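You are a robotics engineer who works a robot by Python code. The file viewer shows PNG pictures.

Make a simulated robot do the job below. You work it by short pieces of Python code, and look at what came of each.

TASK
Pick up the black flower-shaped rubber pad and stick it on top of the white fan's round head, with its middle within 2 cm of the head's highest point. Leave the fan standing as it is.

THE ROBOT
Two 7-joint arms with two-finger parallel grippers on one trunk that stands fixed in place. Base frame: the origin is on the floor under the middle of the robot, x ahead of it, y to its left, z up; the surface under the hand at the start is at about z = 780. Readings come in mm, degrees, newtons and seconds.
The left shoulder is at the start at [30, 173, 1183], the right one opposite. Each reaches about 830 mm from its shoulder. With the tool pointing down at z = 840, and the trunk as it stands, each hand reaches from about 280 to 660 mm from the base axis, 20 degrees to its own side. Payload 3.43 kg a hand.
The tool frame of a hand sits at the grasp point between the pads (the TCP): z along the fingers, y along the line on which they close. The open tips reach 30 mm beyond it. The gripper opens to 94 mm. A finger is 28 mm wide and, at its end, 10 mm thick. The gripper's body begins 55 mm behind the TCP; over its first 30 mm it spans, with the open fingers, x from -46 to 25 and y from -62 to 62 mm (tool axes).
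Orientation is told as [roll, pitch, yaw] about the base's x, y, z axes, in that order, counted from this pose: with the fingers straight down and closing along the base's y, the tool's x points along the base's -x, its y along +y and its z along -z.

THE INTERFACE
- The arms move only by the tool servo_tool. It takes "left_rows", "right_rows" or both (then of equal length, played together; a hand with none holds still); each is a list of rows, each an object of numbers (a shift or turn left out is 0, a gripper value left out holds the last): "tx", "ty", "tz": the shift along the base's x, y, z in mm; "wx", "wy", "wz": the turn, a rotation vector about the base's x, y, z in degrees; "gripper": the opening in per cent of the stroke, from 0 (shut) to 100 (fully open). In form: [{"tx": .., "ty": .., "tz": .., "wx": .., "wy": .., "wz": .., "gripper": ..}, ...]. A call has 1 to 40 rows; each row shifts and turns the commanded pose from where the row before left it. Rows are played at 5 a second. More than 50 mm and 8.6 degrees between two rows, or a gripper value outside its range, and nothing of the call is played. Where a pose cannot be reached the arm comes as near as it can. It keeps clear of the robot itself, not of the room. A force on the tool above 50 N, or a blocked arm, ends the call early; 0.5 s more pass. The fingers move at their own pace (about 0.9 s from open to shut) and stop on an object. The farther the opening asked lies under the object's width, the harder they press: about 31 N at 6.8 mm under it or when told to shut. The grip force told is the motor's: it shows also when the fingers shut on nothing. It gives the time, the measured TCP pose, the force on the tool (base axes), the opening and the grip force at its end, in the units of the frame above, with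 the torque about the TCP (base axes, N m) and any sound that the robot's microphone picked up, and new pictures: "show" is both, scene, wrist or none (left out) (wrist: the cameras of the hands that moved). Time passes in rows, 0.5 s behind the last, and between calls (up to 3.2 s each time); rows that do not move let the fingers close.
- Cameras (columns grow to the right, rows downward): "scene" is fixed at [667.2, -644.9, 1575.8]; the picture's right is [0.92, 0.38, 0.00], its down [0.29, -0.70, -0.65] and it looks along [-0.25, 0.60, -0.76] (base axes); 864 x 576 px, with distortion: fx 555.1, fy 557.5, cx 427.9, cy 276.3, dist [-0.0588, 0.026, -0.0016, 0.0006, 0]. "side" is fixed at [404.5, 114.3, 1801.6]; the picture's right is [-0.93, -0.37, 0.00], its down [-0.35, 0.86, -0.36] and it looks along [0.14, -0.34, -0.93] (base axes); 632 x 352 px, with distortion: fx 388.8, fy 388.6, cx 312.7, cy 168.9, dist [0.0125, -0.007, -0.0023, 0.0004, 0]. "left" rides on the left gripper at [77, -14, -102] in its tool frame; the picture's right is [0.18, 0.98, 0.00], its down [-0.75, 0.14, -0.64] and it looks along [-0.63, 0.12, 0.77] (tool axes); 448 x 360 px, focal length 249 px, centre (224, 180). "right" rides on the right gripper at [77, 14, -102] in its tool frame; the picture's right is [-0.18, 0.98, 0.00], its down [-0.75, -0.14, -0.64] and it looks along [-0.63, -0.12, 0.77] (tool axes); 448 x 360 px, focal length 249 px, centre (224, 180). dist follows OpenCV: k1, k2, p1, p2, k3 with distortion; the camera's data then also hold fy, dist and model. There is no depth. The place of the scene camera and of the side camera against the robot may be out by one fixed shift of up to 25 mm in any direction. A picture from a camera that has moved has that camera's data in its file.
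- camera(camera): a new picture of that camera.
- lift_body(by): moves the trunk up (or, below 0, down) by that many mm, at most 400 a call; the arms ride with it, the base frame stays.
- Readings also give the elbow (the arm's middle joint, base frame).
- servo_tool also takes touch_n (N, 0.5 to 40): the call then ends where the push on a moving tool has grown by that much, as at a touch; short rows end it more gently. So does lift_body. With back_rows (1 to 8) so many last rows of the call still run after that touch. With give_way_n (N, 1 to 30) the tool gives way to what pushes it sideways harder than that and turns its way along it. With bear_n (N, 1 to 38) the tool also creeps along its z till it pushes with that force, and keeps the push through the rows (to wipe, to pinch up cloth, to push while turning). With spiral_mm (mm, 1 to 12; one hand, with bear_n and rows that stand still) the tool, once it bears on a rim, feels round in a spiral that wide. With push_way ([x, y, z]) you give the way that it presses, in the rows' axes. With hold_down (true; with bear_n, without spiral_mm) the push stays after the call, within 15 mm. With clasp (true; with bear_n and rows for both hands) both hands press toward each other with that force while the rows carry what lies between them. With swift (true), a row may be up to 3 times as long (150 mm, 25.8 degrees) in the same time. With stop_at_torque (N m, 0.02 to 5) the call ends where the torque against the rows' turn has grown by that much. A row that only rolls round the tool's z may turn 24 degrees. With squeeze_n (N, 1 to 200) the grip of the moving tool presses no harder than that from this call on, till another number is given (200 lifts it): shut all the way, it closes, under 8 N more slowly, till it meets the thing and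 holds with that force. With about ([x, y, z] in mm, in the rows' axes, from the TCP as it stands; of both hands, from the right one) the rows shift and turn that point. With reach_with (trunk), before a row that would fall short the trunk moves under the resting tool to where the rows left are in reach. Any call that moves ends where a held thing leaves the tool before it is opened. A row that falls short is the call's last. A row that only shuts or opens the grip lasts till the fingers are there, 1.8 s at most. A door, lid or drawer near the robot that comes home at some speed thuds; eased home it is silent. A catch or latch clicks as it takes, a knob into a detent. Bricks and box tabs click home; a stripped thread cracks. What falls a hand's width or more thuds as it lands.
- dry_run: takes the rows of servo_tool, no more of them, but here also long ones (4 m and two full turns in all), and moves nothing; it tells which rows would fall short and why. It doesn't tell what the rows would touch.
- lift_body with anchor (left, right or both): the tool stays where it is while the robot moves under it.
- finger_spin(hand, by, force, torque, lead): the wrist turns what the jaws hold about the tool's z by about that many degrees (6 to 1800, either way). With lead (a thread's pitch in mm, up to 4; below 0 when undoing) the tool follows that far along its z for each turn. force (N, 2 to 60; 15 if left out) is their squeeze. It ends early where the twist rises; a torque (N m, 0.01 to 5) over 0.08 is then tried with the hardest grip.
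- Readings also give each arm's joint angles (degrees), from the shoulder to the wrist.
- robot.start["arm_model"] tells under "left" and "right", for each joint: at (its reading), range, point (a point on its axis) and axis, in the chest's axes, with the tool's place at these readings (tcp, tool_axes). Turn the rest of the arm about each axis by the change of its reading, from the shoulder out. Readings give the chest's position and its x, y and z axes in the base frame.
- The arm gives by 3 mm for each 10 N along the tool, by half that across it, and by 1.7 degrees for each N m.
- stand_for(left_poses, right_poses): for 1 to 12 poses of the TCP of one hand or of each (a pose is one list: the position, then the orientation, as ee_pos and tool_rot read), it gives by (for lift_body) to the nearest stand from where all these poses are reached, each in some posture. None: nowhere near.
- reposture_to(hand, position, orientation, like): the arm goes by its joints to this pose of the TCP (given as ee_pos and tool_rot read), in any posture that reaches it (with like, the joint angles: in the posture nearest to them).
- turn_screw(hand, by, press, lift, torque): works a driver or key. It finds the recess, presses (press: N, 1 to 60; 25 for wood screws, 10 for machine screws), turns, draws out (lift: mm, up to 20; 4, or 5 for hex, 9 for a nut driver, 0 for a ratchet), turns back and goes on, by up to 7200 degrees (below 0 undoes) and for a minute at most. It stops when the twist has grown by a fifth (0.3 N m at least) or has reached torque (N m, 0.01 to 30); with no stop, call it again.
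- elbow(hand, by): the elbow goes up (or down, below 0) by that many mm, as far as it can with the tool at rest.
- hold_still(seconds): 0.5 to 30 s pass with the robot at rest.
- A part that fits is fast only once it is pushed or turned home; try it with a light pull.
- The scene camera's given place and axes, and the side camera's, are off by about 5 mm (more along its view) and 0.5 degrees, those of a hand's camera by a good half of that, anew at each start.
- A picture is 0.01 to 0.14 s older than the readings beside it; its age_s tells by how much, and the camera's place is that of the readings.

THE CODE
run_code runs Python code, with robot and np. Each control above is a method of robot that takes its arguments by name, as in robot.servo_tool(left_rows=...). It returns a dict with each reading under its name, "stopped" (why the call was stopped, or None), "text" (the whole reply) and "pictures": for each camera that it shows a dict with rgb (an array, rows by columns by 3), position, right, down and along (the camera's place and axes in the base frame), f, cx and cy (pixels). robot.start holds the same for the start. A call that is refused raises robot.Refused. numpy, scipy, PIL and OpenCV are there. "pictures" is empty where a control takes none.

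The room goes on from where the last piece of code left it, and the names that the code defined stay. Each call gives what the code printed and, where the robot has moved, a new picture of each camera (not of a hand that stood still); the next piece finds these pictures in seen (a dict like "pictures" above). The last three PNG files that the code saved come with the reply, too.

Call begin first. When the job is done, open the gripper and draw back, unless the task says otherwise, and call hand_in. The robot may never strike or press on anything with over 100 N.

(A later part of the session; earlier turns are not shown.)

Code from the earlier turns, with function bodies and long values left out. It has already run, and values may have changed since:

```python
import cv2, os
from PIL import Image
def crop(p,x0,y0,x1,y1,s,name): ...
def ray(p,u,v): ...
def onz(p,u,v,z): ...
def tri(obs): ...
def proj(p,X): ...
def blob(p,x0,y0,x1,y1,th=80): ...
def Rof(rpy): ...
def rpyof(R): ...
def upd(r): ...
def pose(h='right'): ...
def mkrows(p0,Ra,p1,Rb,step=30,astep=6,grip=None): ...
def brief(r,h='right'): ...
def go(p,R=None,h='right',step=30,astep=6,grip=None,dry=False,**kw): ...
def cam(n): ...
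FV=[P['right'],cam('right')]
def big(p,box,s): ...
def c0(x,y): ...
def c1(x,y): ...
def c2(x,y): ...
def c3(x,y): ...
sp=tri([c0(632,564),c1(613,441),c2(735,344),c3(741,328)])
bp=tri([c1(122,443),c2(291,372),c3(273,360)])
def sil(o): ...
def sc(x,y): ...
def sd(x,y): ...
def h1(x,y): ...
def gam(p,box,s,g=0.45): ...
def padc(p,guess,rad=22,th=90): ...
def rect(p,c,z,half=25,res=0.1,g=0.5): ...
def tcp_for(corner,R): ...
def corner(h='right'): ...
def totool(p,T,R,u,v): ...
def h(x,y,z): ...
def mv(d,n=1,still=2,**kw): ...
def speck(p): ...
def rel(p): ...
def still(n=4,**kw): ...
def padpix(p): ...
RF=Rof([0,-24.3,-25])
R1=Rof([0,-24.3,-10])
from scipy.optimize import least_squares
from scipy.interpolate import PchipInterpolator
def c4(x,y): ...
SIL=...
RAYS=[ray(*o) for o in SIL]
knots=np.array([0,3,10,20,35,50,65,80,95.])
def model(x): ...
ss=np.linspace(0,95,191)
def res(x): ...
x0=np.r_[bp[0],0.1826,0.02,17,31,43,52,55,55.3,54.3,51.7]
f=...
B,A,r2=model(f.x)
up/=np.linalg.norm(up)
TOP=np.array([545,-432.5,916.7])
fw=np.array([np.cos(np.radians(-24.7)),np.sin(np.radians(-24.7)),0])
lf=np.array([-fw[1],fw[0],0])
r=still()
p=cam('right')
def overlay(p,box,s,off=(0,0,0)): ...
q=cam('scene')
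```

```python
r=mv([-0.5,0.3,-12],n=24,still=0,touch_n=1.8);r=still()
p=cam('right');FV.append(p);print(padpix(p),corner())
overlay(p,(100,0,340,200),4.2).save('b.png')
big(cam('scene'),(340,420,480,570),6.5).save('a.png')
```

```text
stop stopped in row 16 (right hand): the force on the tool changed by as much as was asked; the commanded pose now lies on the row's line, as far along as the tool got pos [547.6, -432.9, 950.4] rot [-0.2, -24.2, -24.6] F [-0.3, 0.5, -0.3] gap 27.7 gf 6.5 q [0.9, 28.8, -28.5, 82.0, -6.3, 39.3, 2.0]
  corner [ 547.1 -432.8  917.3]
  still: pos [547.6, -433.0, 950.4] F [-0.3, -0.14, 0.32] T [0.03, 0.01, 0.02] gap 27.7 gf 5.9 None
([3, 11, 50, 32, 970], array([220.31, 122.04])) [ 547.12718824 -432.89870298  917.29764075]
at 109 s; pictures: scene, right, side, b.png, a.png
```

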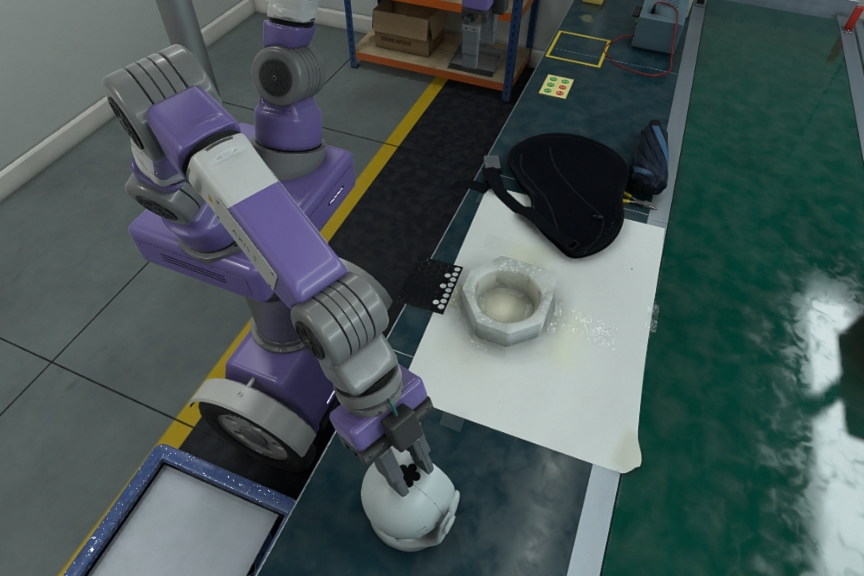

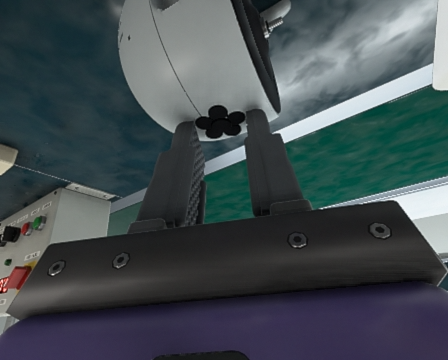

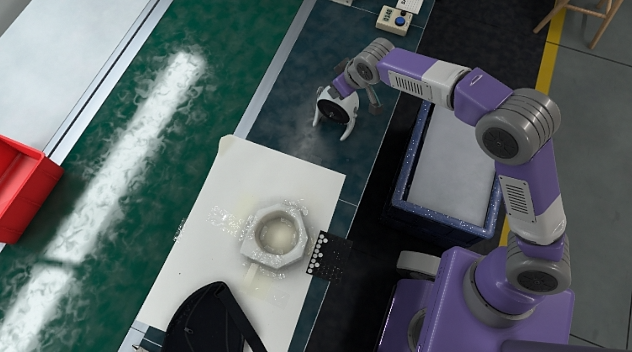

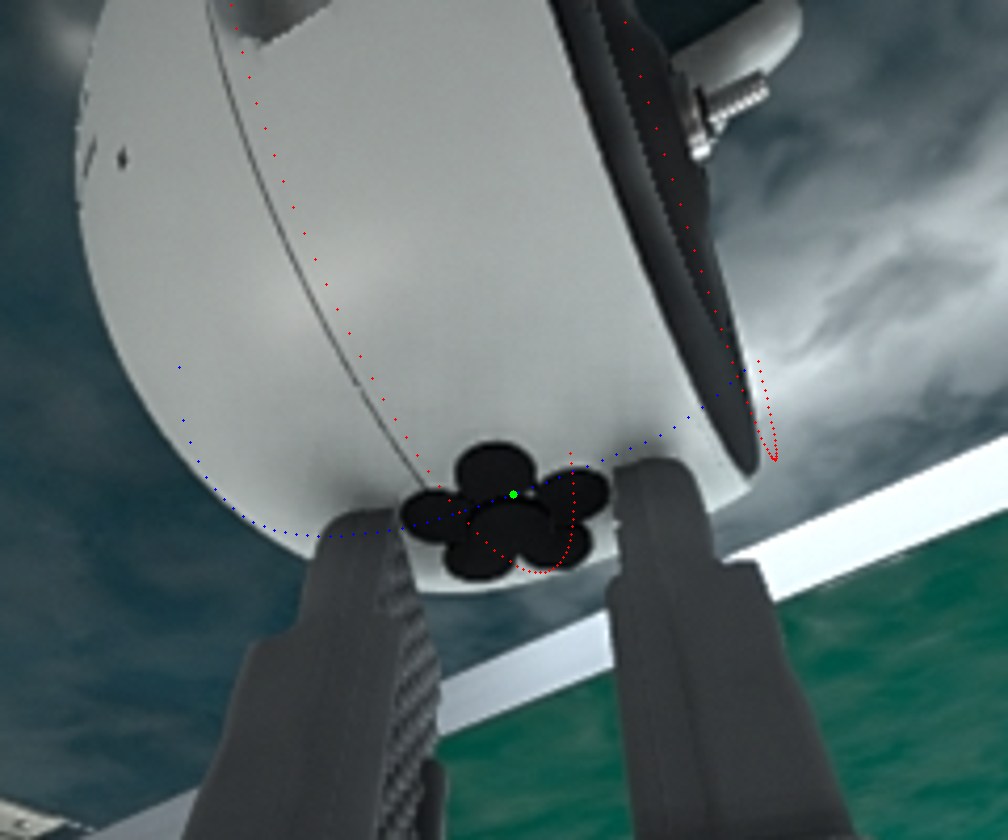

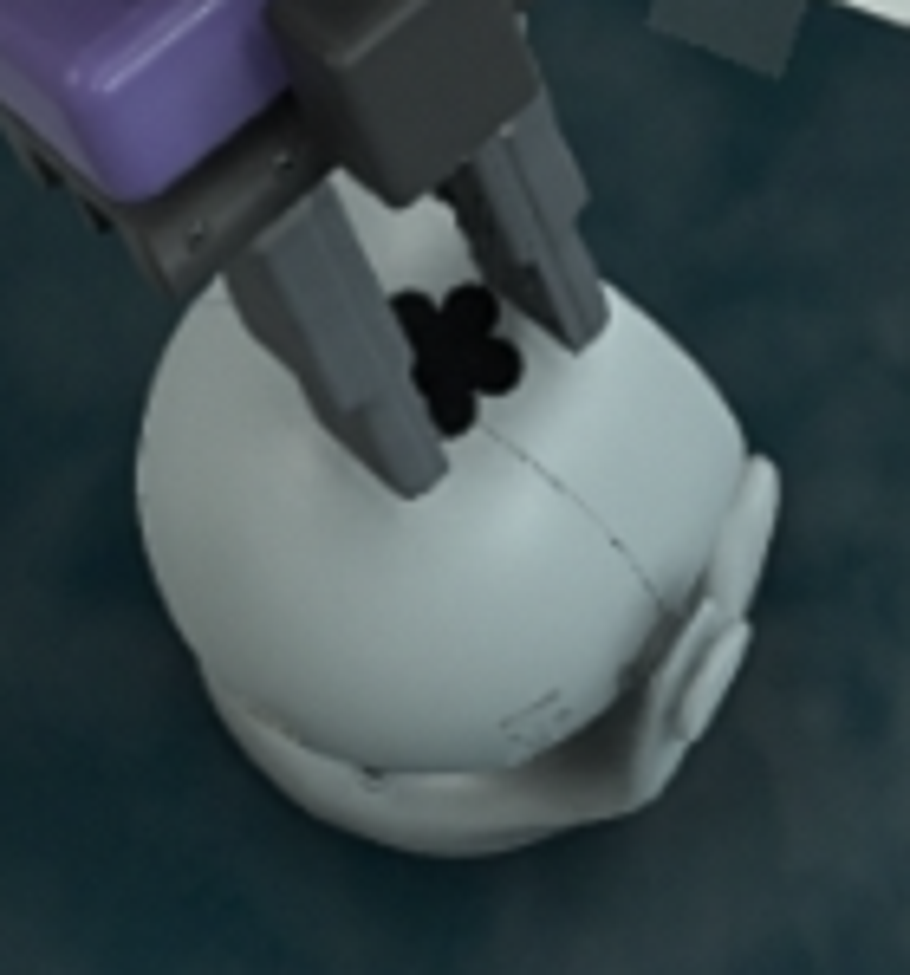

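```python
for i in range(4):
    r=mv([0,0,-0.5],still=0);r=still()
    if r['right_mean force'][2]>2.5: break
p=cam('right');print(padpix(p))
r=upd(robot.hold_still(seconds=1.5))
r=mv([0,0,0.6],still=0);r=still()
r=upd(robot.servo_tool(right_rows=[dict(gripper=42)]+[dict(tx=0.)]*6));brief(r)
p=cam('right');big(p,(150,60,300,180),7).save('c.png')
r=mv([0,0,20],n=8,still=2)
p=cam('right');FV.append(p)
overlay(p,(100,0,340,200),4.2).save('b.png')
big(cam('scene'),(340,420,480,570),6.5).save('a.png')
```

```text
stop None pos [547.6, -433.0, 950.4] rot [-0.2, -24.2, -24.6] F [0.0, -1.2, -0.3] gap 27.7 gf 6.0 q [0.8, 28.9, -28.5, 82.0, -6.3, 39.3, 2.1]
  corner [ 547.1 -432.9  917.3]
  still: pos [547.6, -433.0, 950.4] F [-0.26, -0.31, 0.08] T [0.0, -0.03, -0.01] gap 27.7 gf 6.4 None
stop None pos [549.2, -432.0, 949.8] rot [-0.2, -24.3, -24.7] F [0.7, -0.3, 2.8] gap 27.8 gf 6.7 q [0.7, 28.9, -28.6, 82.1, -6.4, 39.1, 2.3]
  corner [ 548.8 -431.9  916.7]
  still: pos [549.2, -431.7, 949.8] F [-0.82, -1.16, 2.25] T [-0.04, 0.04, -0.01] gap 27.8 gf 6.0 None
stop None pos [549.2, -431.8, 949.8] rot [-0.2, -24.3, -24.6] F [-0.6, -1.2, 1.6] gap 27.8 gf 6.4 q [0.7, 28.9, -28.6, 82.1, -6.4, 39.1, 2.2]
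  corner [ 548.8 -431.7  916.7]
  still: pos [549.1, -432.3, 949.6] F [0.01, -1.56, 3.73] T [0.03, -0.01, -0.01] gap 27.8 gf 6.3 None
([3, 11, 50, 32, 981], array([220.29, 122.07]))
stop None pos [546.7, -431.9, 949.7] rot [0.0, -24.3, -24.7] F [0.0, 1.0, 1.0] gap 27.7 gf 5.9 q [0.8, 28.7, -28.5, 82.3, -6.3, 39.1, 2.0]
  corner [ 546.3 -431.7  916.6]
  still: pos [546.6, -433.1, 950.1] F [0.06, 1.0, 0.38] T [0.04, -0.01, 0.03] gap 27.7 gf 5.9 None
stop None pos [546.2, -433.2, 949.6] rot [0.0, -24.3, -24.7] F [0.4, -0.2, 0.6] gap 40.0 gf 0.2 q [1.0, 28.7, -28.4, 82.2, -6.2, 39.1, 1.9]
stop None pos [548.2, -433.6, 969.4] rot [0.0, -24.3, -24.7] F [-0.7, -0.6, 0.2] gap 39.7 gf 0.1 q [0.3, 28.0, -28.5, 79.6, -6.5, 42.6, 2.1]
  corner [ 547.8 -433.4  936.3]
at 120 s; pictures: scene, right, side, c.png, b.png, a.png
```

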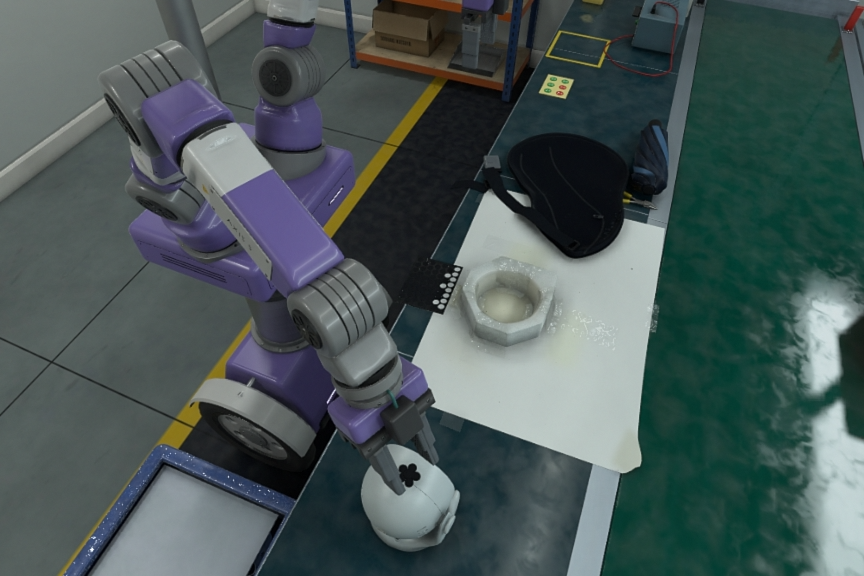

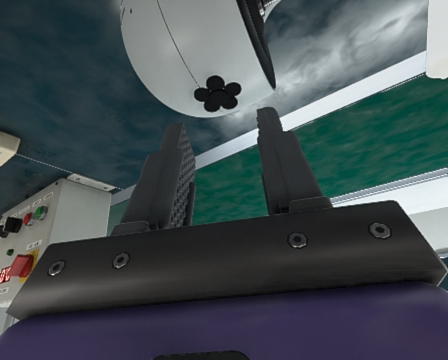

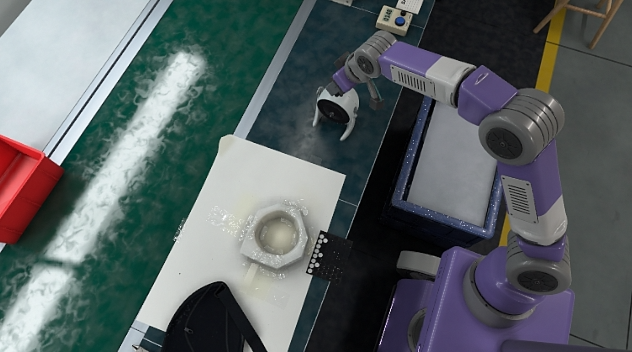

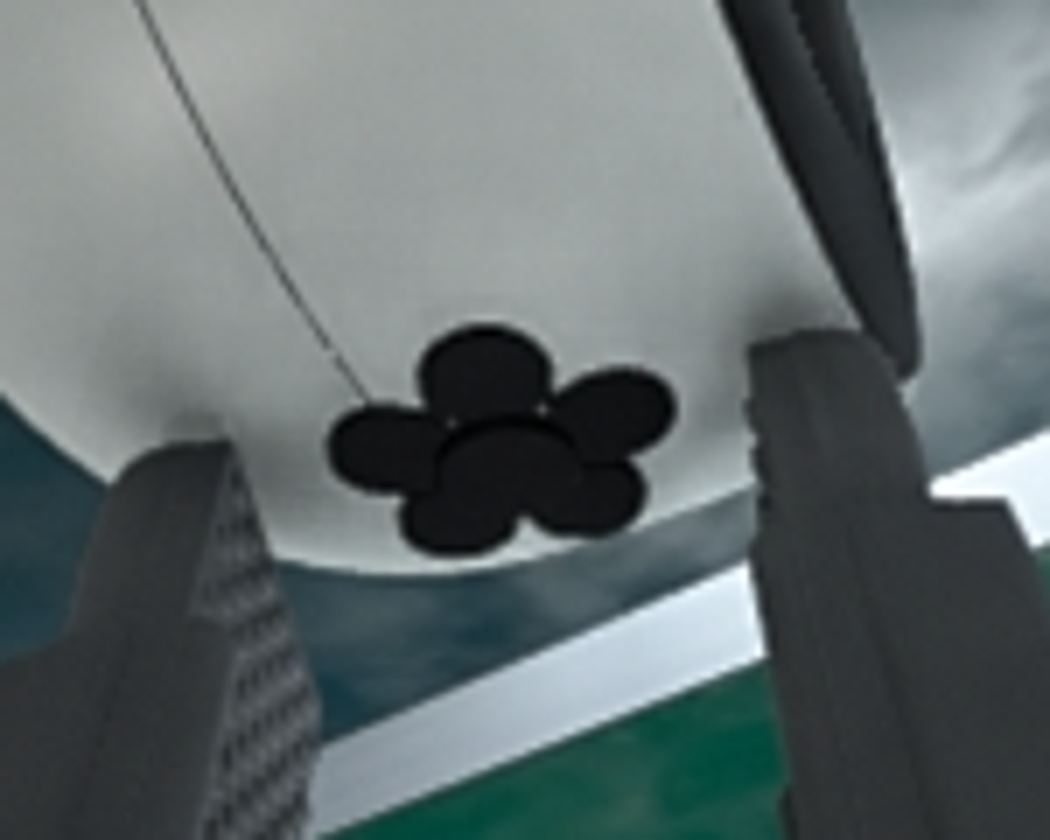

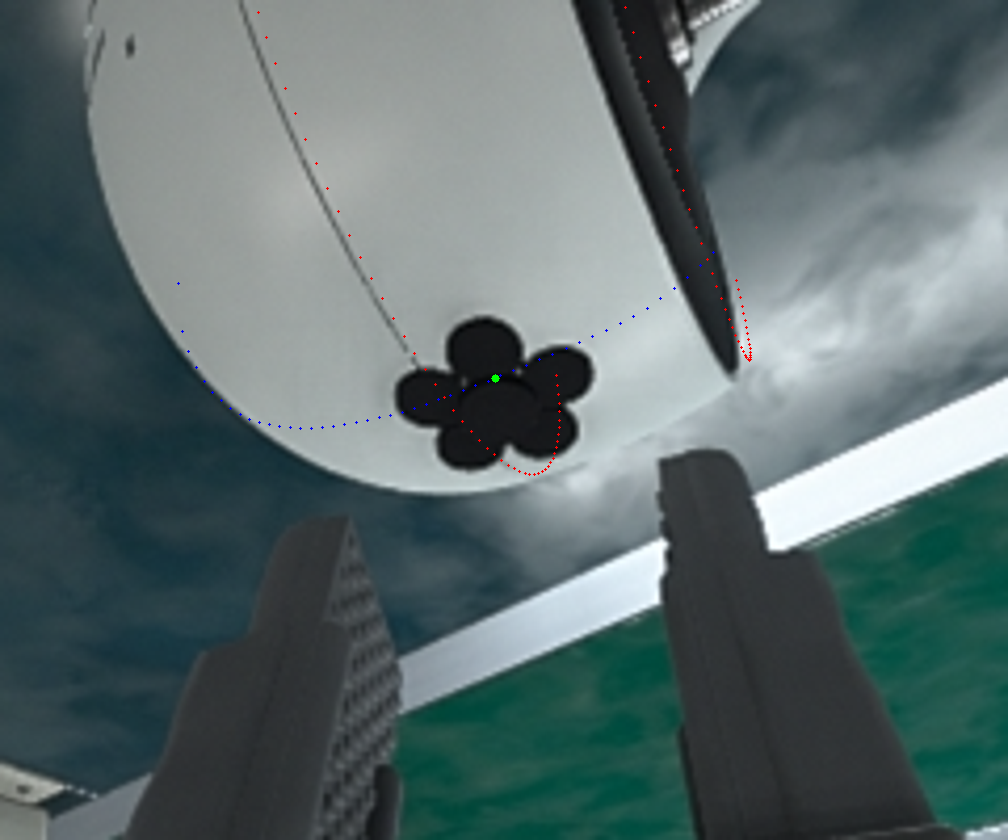

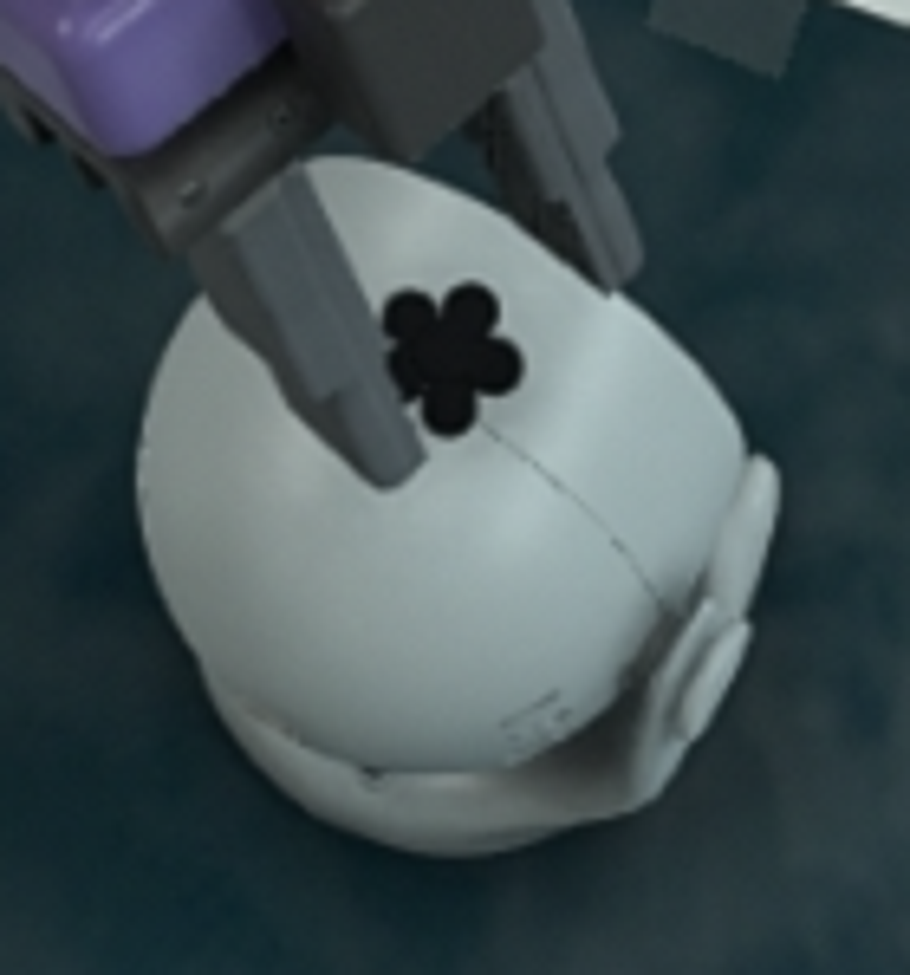

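```python
r=mv([0,0,25],n=4,still=1)
r=upd(robot.lift_body(by=150,anchor='both'));brief(r);print(r['left_ee_pos'])
RV=Rof([0,0,-25])
r=go([547,-433,985],RV,grip=0,step=10,astep=4,squeeze_n=20)
r=still()
r=go([547,-433,960],RV,step=6);r=still()
p=cam('right');FV.append(p);overlay(p,(100,30,340,230),4.2).save('b.png')
big(cam('scene'),(340,420,480,570),6.5).save('a.png')
```

```text
stop None pos [547.2, -433.9, 993.8] rot [0.0, -24.3, -24.6] F [-0.7, -0.4, -0.5] gap 39.7 gf 0.1 q [-0.6, 26.6, -28.7, 77.1, -7.1, 46.5, 2.3]
  corner [ 546.8 -433.7  960.7]
stop None pos [546.6, -434.8, 993.2] rot [-0.1, -24.2, -24.6] F [0.1, -0.5, -0.8] gap 39.7 gf 0.1 q [6.9, 37.4, -25.8, 87.8, -3.3, 24.2, -0.1]
[365.6, 332.5, 1052.4]
stop None pos [547.3, -432.0, 986.0] rot [-0.1, -0.5, -25.2] F [0.7, 0.2, -0.4] gap 0.0 gf 3.2 q [12.9, 51.0, -23.1, 57.1, -0.3, 64.5, -1.2]
  still: pos [547.2, -432.1, 985.9] F [0.13, -0.1, -0.14] T [0.03, -0.03, 0.03] gap 0.0 gf 24.4 None
stop None pos [549.0, -432.2, 959.3] rot [-0.2, 0.2, -25.1] F [1.0, -0.3, -0.1] gap 0.0 gf 24.4 q [14.4, 54.0, -22.6, 55.9, 0.1, 63.2, -1.5]
  still: pos [549.6, -433.0, 959.4] F [-0.12, -0.07, -0.04] T [-0.01, 0.02, -0.04] gap 0.0 gf 24.4 None
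at 129 s; pictures: scene, right, side, b.png, a.png
```

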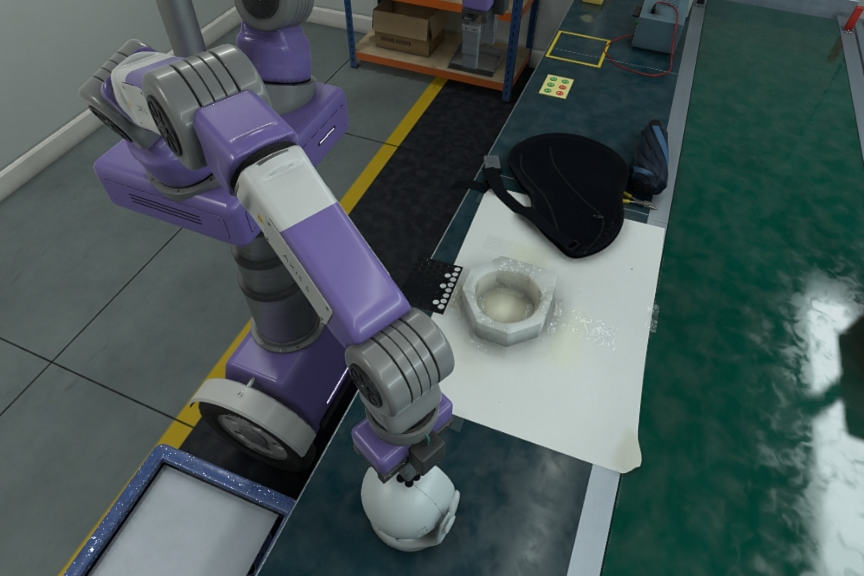

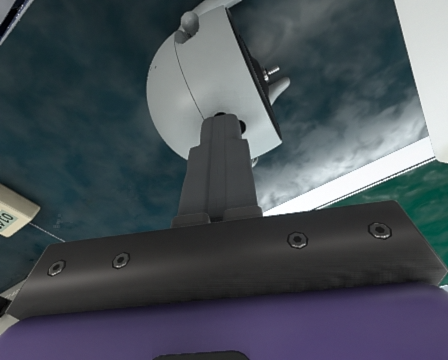

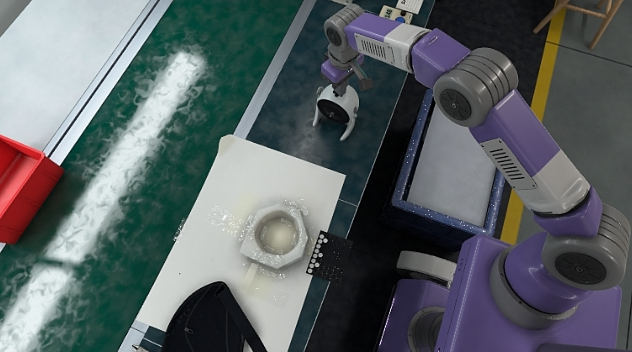

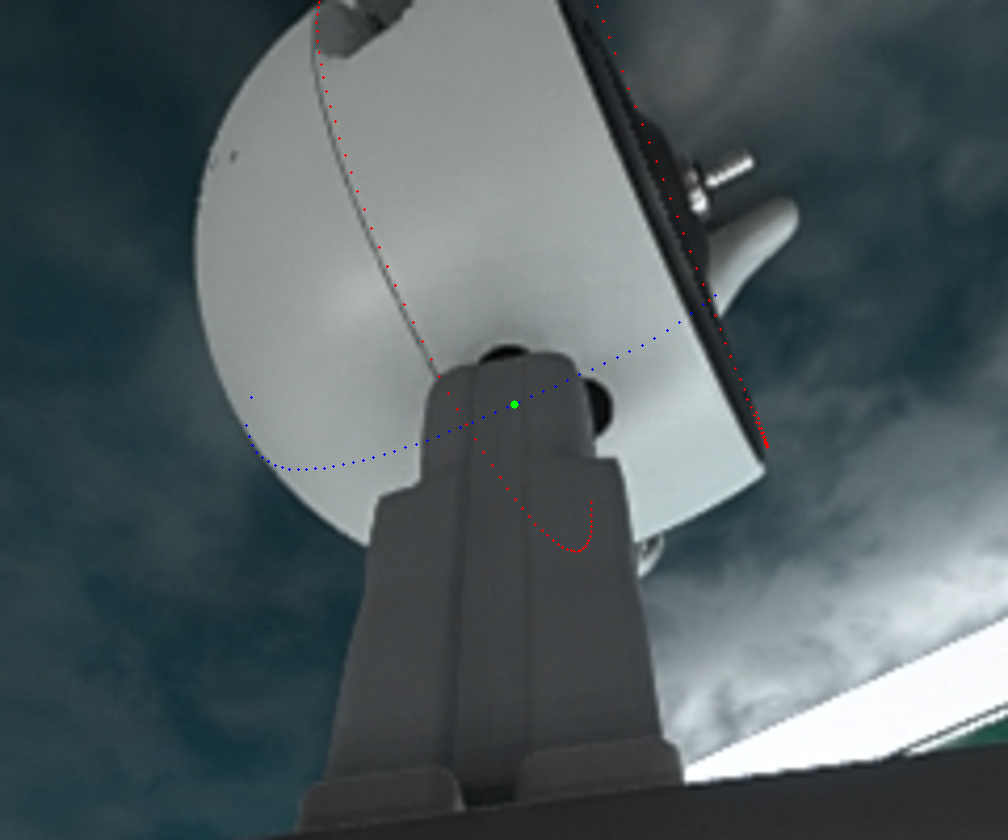

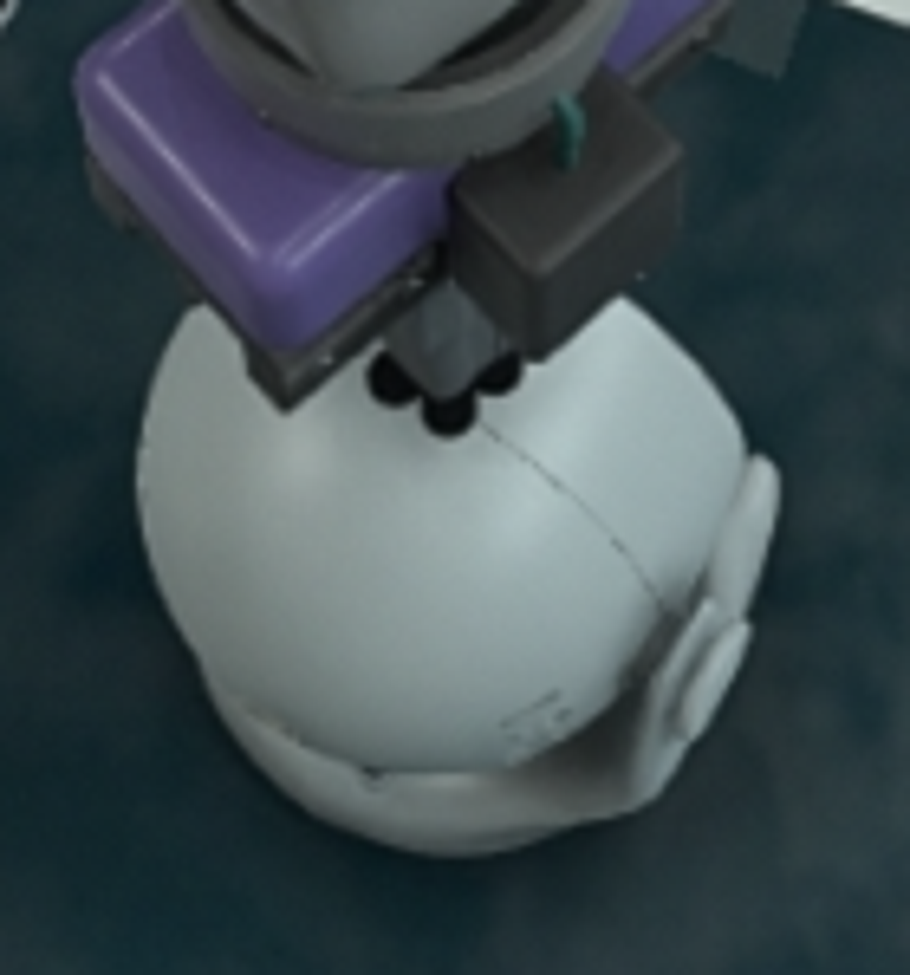

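```python
r=mv(lf*1.2+[-1.0,0,-4],n=3,still=2)
r=mv([0,0,-9],n=18,still=0,touch_n=2);r=still()
z0=r['right_ee_pos'][2]
for i in range(10):
    r=upd(robot.servo_tool(right_rows=[dict(tz=-0.4)]*2+[dict(tx=0.)]*4))
    F=np.array(r['right_mean force']);print(i,r['right_ee_pos'],F,r['right_wrist_torque'],r['stopped'])
    if F[2]>11 or r['right_ee_pos'][2]<z0-3 or np.hypot(F[0],F[1])>3.5: break
r=upd(robot.hold_still(seconds=4));print(r['text'])
p=cam('right');overlay(p,(100,30,340,230),4.2).save('b.png')
big(cam('scene'),(340,420,480,570),6.5).save('a.png')
```

```text
stop None pos [547.5, -432.5, 955.0] rot [-0.1, 0.2, -25.1] F [0.0, 1.0, -0.7] gap 0.0 gf 24.4 q [14.2, 54.0, -22.6, 56.6, 0.1, 62.5, -1.4]
  corner [ 534.7 -426.6  925. ]
stop stopped in row 14 (right hand): the force on the tool changed by as much as was asked; the commanded pose now lies on the row's line, as far along as the tool got pos [547.2, -430.8, 951.2] rot [-0.1, 0.2, -25.1] F [0.8, -0.7, 0.6] gap 0.0 gf 24.0 q [14.4, 54.4, -22.5, 56.8, 0.2, 61.9, -1.4]
  corner [ 534.4 -424.9  921.2]
  still: pos [547.1, -431.0, 950.6] F [0.14, -0.19, 0.03] T [0.01, -0.01, -0.02] gap 0.0 gf 24.2 None
0 [547.5, -430.9, 950.6] [-1.6  -0.56  2.26] [-0.03, 0.03, 0.0] None
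1 [547.6, -431.1, 950.6] [-1.37  0.6   2.62] [0.04, 0.04, -0.03] None
2 [547.6, -430.9, 950.5] [-1.16 -0.16  3.85] [-0.02, 0.01, 0.0] None
3 [547.6, -430.8, 950.5] [-0.96 -0.07  5.89] [-0.05, 0.0, -0.01] None
4 [547.5, -430.7, 950.5] [-1.43 -0.09  7.71] [-0.01, 0.05, 0.0] None
5 [547.5, -430.9, 950.5] [-2.54  1.34  7.66] [0.04, 0.05, 0.02] None
6 [547.3, -430.9, 950.4] [-1.6   1.99  9.19] [0.01, -0.01, 0.01] None
7 [547.2, -430.9, 950.4] [-1.13  1.96  8.98] [0.04, 0.03, 0.03] None
8 [547.4, -431.0, 950.4] [-2.87  1.37 10.81] [0.01, 0.03, -0.02] None
9 [547.4, -430.9, 950.4] [-2.8   0.19 12.79] [-0.04, 0.02, 0.04] None
clock: 151.0
left_ee_pos: [363.2, 335.3, 1052.1]
left_tool_rot: [0.0, -0.1, -0.1]
left_wrist_force: [0.4, -0.7, 0.1]
left_mean force: [-0.09, 0.01, -0.05]
left_wrist_torque: [-0.02, -0.02, 0.01]
left_finger_gap: 93.9
left_grip_force: 0.0
left_joint angles: [8.6, 10.5, -10.9, 116.1, -22.6, 49.1, -4.9]
left_elbow: [122.6, 299.4, 1430.3]
right_ee_pos: [547.4, -430.9, 950.4]
right_tool_rot: [-0.2, -0.2, -25.1]
right_wrist_force: [-3.1, -0.3, 12.0]
right_mean force: [-2.64, 0.46, 12.57]
right_wrist_torque: [-0.01, 0.04, 0.01]
right_finger_gap: 0.0
right_grip_force: 23.9
right_joint angles: [14.3, 54.4, -22.5, 57.1, 0.1, 61.4, -1.3]
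right_elbow: [299.7, -303.7, 1269.7]
trunk travel left (down, up): [-260.0, 150.0]
chest position: [-1.1, 1.1, 1143.0]
chest axes: [[1.0, 0.0, 0.0011], [0.0, 1.0, -0.0007], [-0.0011, 0.0007, 1.0]]
at 151 s; pictures: scene, right, side, b.png, a.png
```

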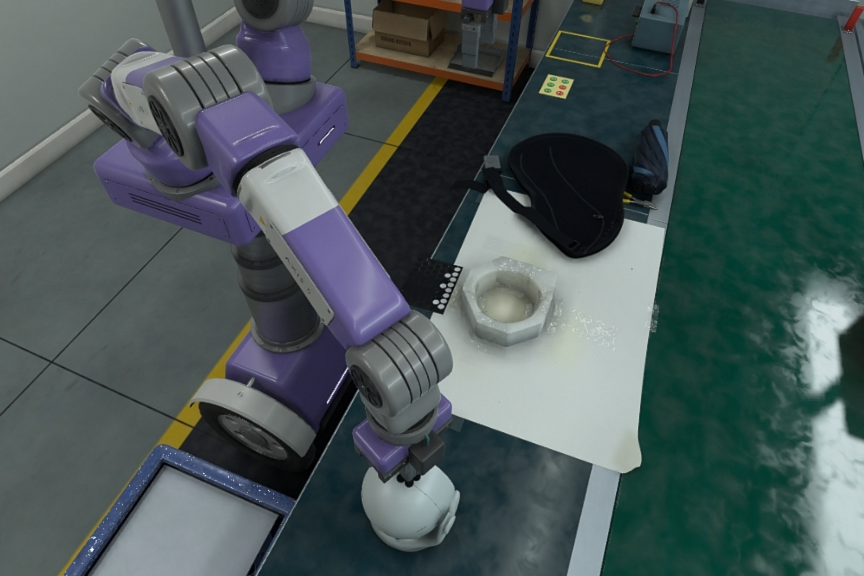

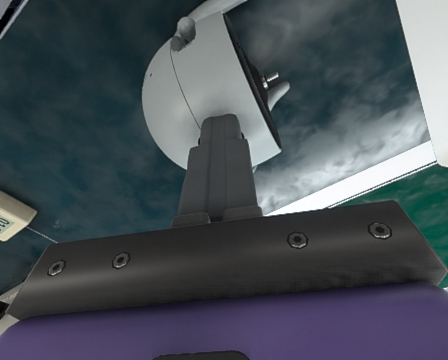

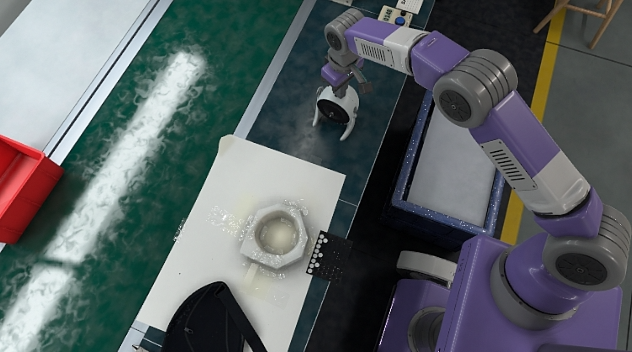

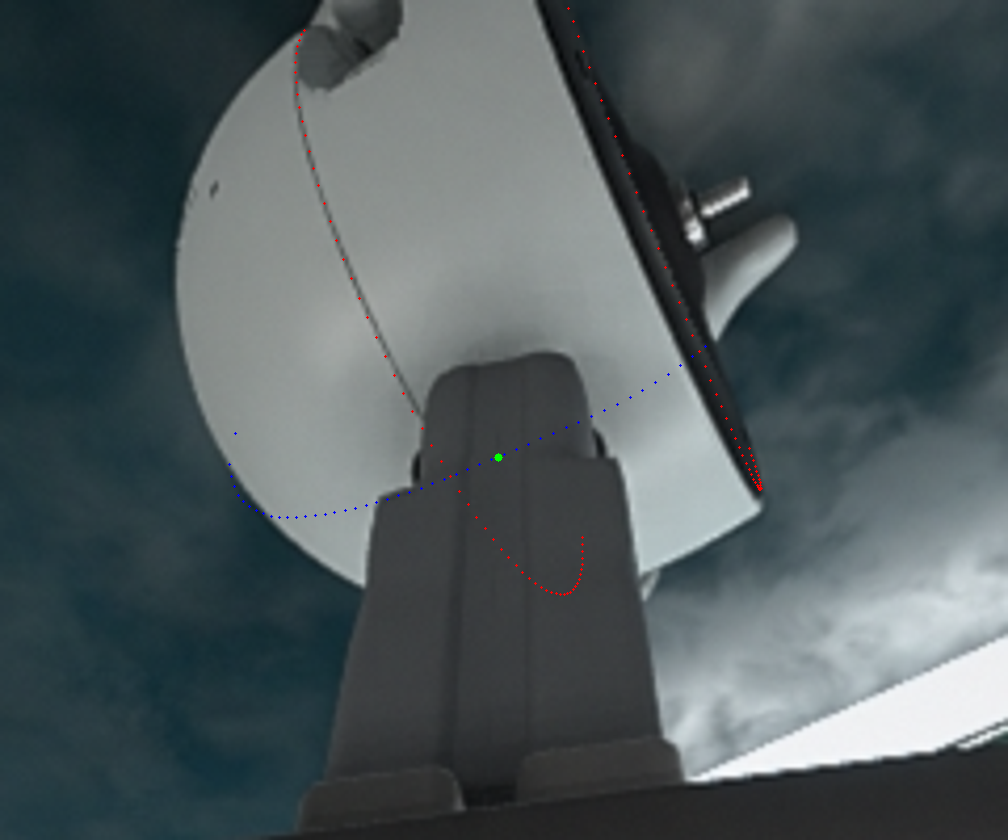

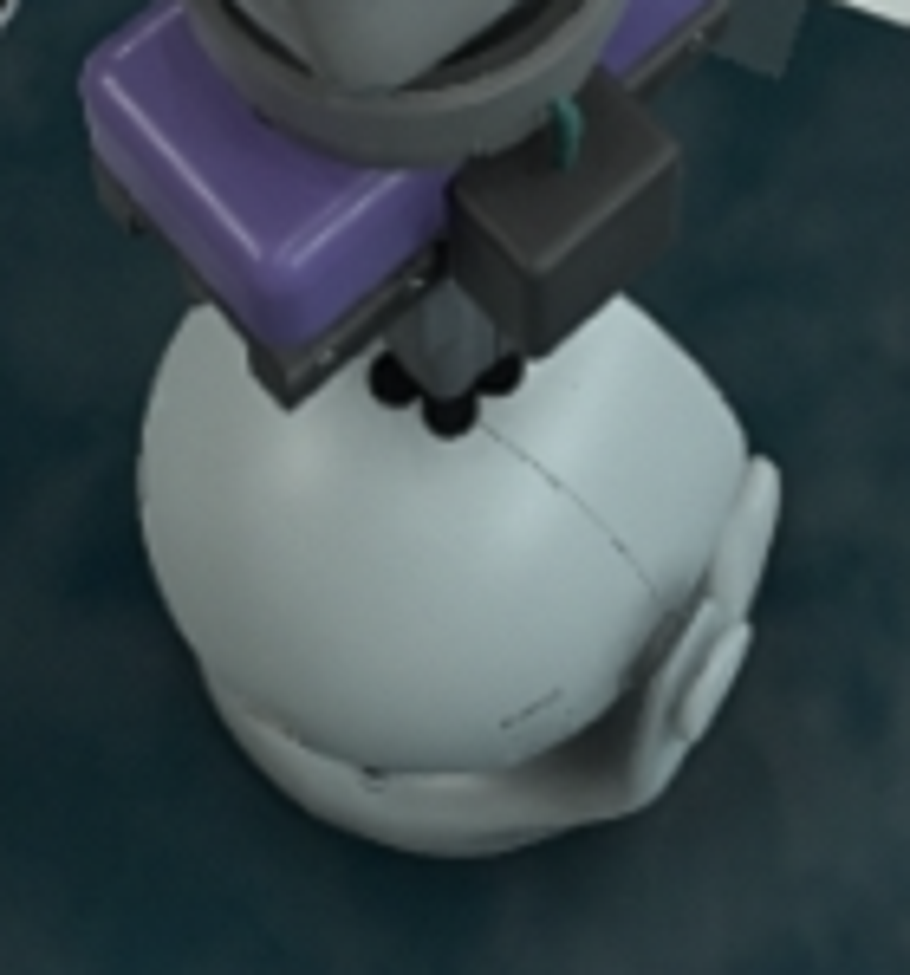

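```python
F=np.array(r['right_mean force'])
for i in range(8):
    dx=float(np.clip(F[0]*0.25,-0.6,0.6));dy=float(np.clip(F[1]*0.25,-0.6,0.6))
    r=upd(robot.servo_tool(right_rows=[dict(tz=-0.4,tx=dx/2,ty=dy/2)]*2+[dict(tx=0.)]*4))
    F=np.array(r['right_mean force']);print(i,r['right_ee_pos'],F,r['stopped'])
    if F[2]>17 or r['right_ee_pos'][2]<z0-2.5 or np.hypot(F[0],F[1])>4: break
r=upd(robot.hold_still(seconds=4));print(r['right_mean force'])
for i in range(20):
    dx=float(np.clip(F[0]*0.2,-0.5,0.5));dy=float(np.clip(F[1]*0.2,-0.5,0.5))
    r=upd(robot.servo_tool(right_rows=[dict(tz=0.6,tx=dx/2,ty=dy/2)]*2+[dict(tx=0.)]*3))
    F=np.array(r['right_mean force']);print(i,r['right_ee_pos'],F,r['stopped'])
    if F[2]<0.6: break
r=mv([0,0,4],n=4,still=1)
r=mv([0,0,30],n=5,still=2)
p=cam('right');FV.append(p);overlay(p,(100,10,340,210),4.2).save('b.png')
big(cam('scene'),(340,420,480,570),6.5).save('a.png')
```

```text
0 [547.3, -430.9, 950.4] [-0.62 -0.45 12.56] None
1 [547.1, -430.8, 950.3] [ 0.45 -0.48 14.03] None
2 [547.2, -430.9, 950.3] [-2.08  1.33 15.57] None
3 [547.2, -431.0, 950.3] [-0.82  1.47 17.29] None
[-0.62, 1.29, 17.14]
0 [547.3, -430.9, 950.3] [-1.01 -0.46 15.67] None
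1 [547.3, -431.0, 950.4] [-0.4   1.11 12.74] None
2 [547.2, -431.0, 950.4] [ 1.25 -0.67  9.88] None
3 [547.3, -431.0, 950.4] [-0.04 -0.74 10.28] None
4 [547.4, -431.1, 950.5] [1.29 1.12 7.26] None
5 [547.4, -431.2, 950.5] [0.28 0.36 5.55] None
6 [547.4, -431.1, 950.5] [ 1.51 -1.04  3.28] None
7 [545.4, -430.8, 950.0] [0.4  0.26 0.53] None
stop None pos [548.0, -431.0, 953.8] rot [-0.1, 0.2, -25.1] F [0.6, 1.2, 1.0] gap 0.0 gf 24.4 q [14.2, 54.1, -22.5, 57.1, 0.0, 62.0, -1.3]
  corner [ 535.2 -425.1  923.8]
stop None pos [546.8, -431.7, 983.3] rot [-0.1, 0.2, -25.1] F [-0.5, -0.3, -0.4] gap 0.0 gf 24.3 q [13.2, 51.4, -22.8, 56.5, -0.5, 65.3, -1.1]
  corner [ 534.  -425.8  953.3]
at 172 s; pictures: scene, right, side, b.png, a.png
```

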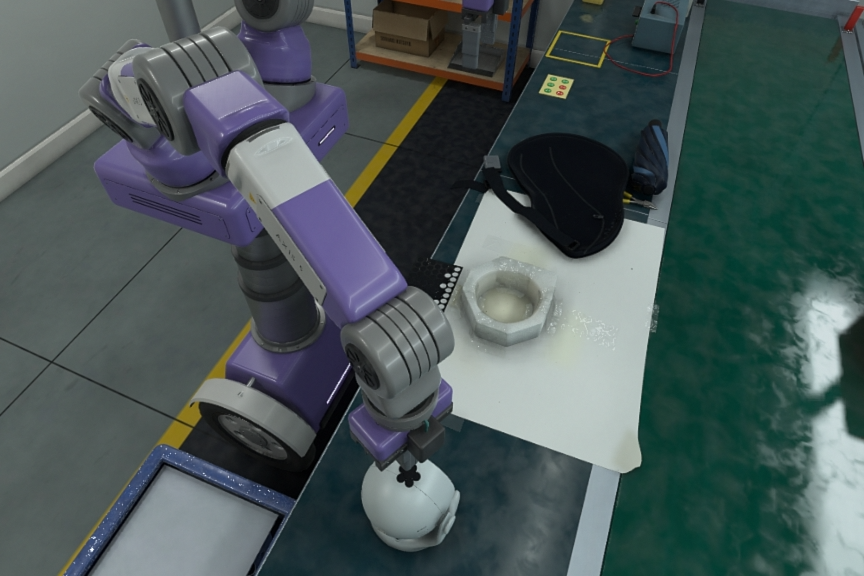

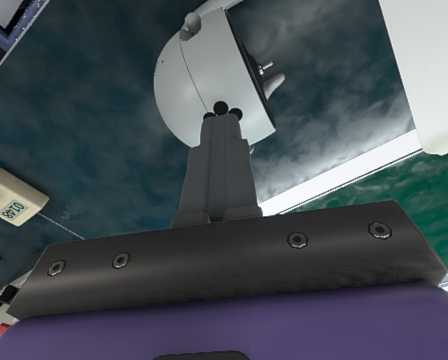

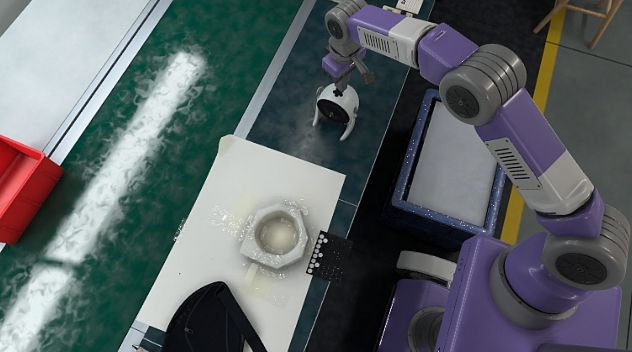

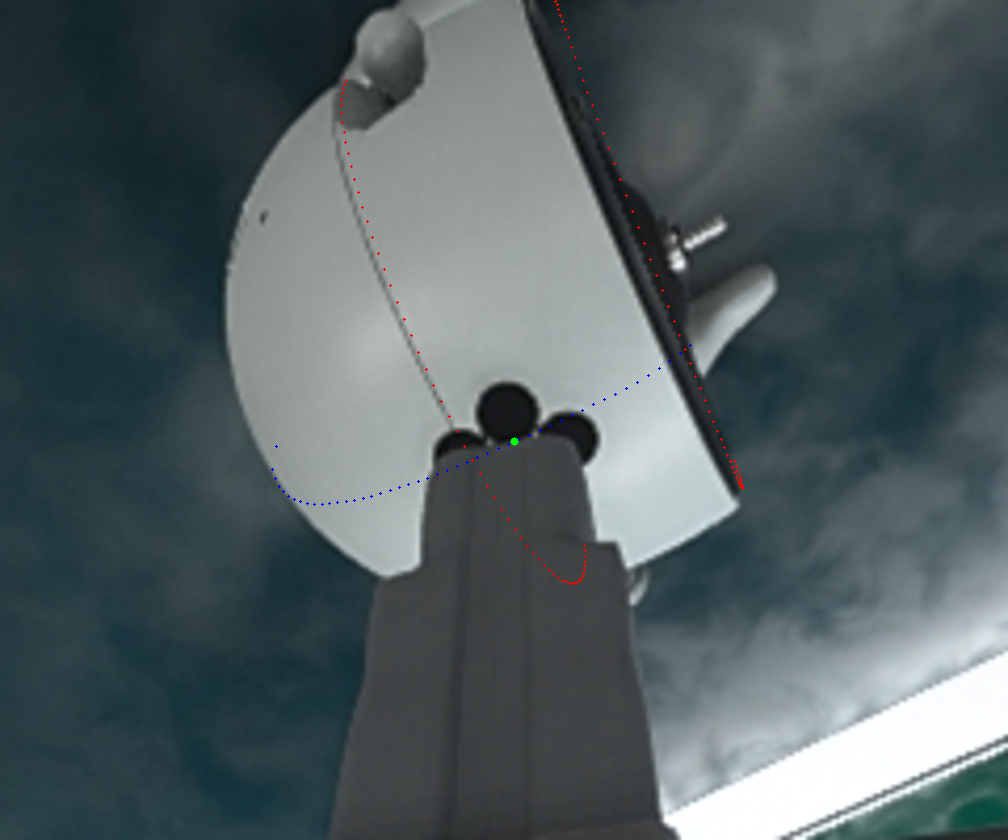

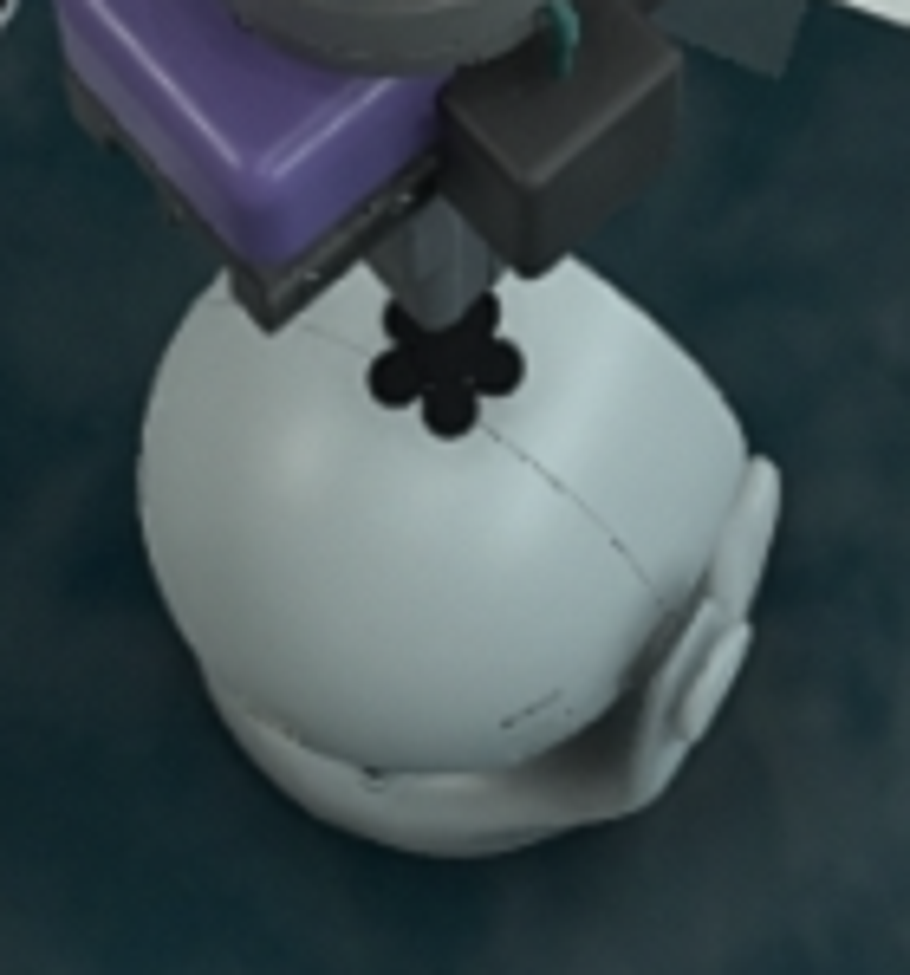

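```python
RF=Rof([0,-24.3,-24.7])
r=go(tcp_for([547,-433,945],RF),RF,grip=38,step=8,astep=4);r=still()
r=go(tcp_for([547,-433,923],RF),RF,step=5);r=still()
p=cam('right');big(p,(150,60,300,180),7).save('a.png')
print(corner())
```

```text
stop None pos [547.9, -433.7, 979.3] rot [0.1, -24.0, -24.7] F [-0.4, 0.5, -0.1] gap 35.9 gf 0.0 q [8.0, 38.8, -25.0, 87.9, -3.2, 22.7, -0.1]
  still: pos [548.1, -433.6, 979.0] F [0.28, 0.07, 0.0] T [-0.01, 0.03, 0.01] gap 35.9 gf 0.1 None
stop None pos [545.6, -430.2, 956.6] rot [0.0, -24.7, -24.7] F [-0.2, 1.0, -0.4] gap 35.9 gf 0.1 q [9.1, 40.7, -24.3, 89.4, -2.9, 18.6, -0.3]
  still: pos [545.9, -430.3, 956.6] F [0.08, 0.28, -0.04] T [-0.01, 0.02, -0.02] gap 35.9 gf 0.1 None
[ 545.73365009 -430.22348759  923.49461564]
at 177 s; pictures: scene, right, side, a.png
```

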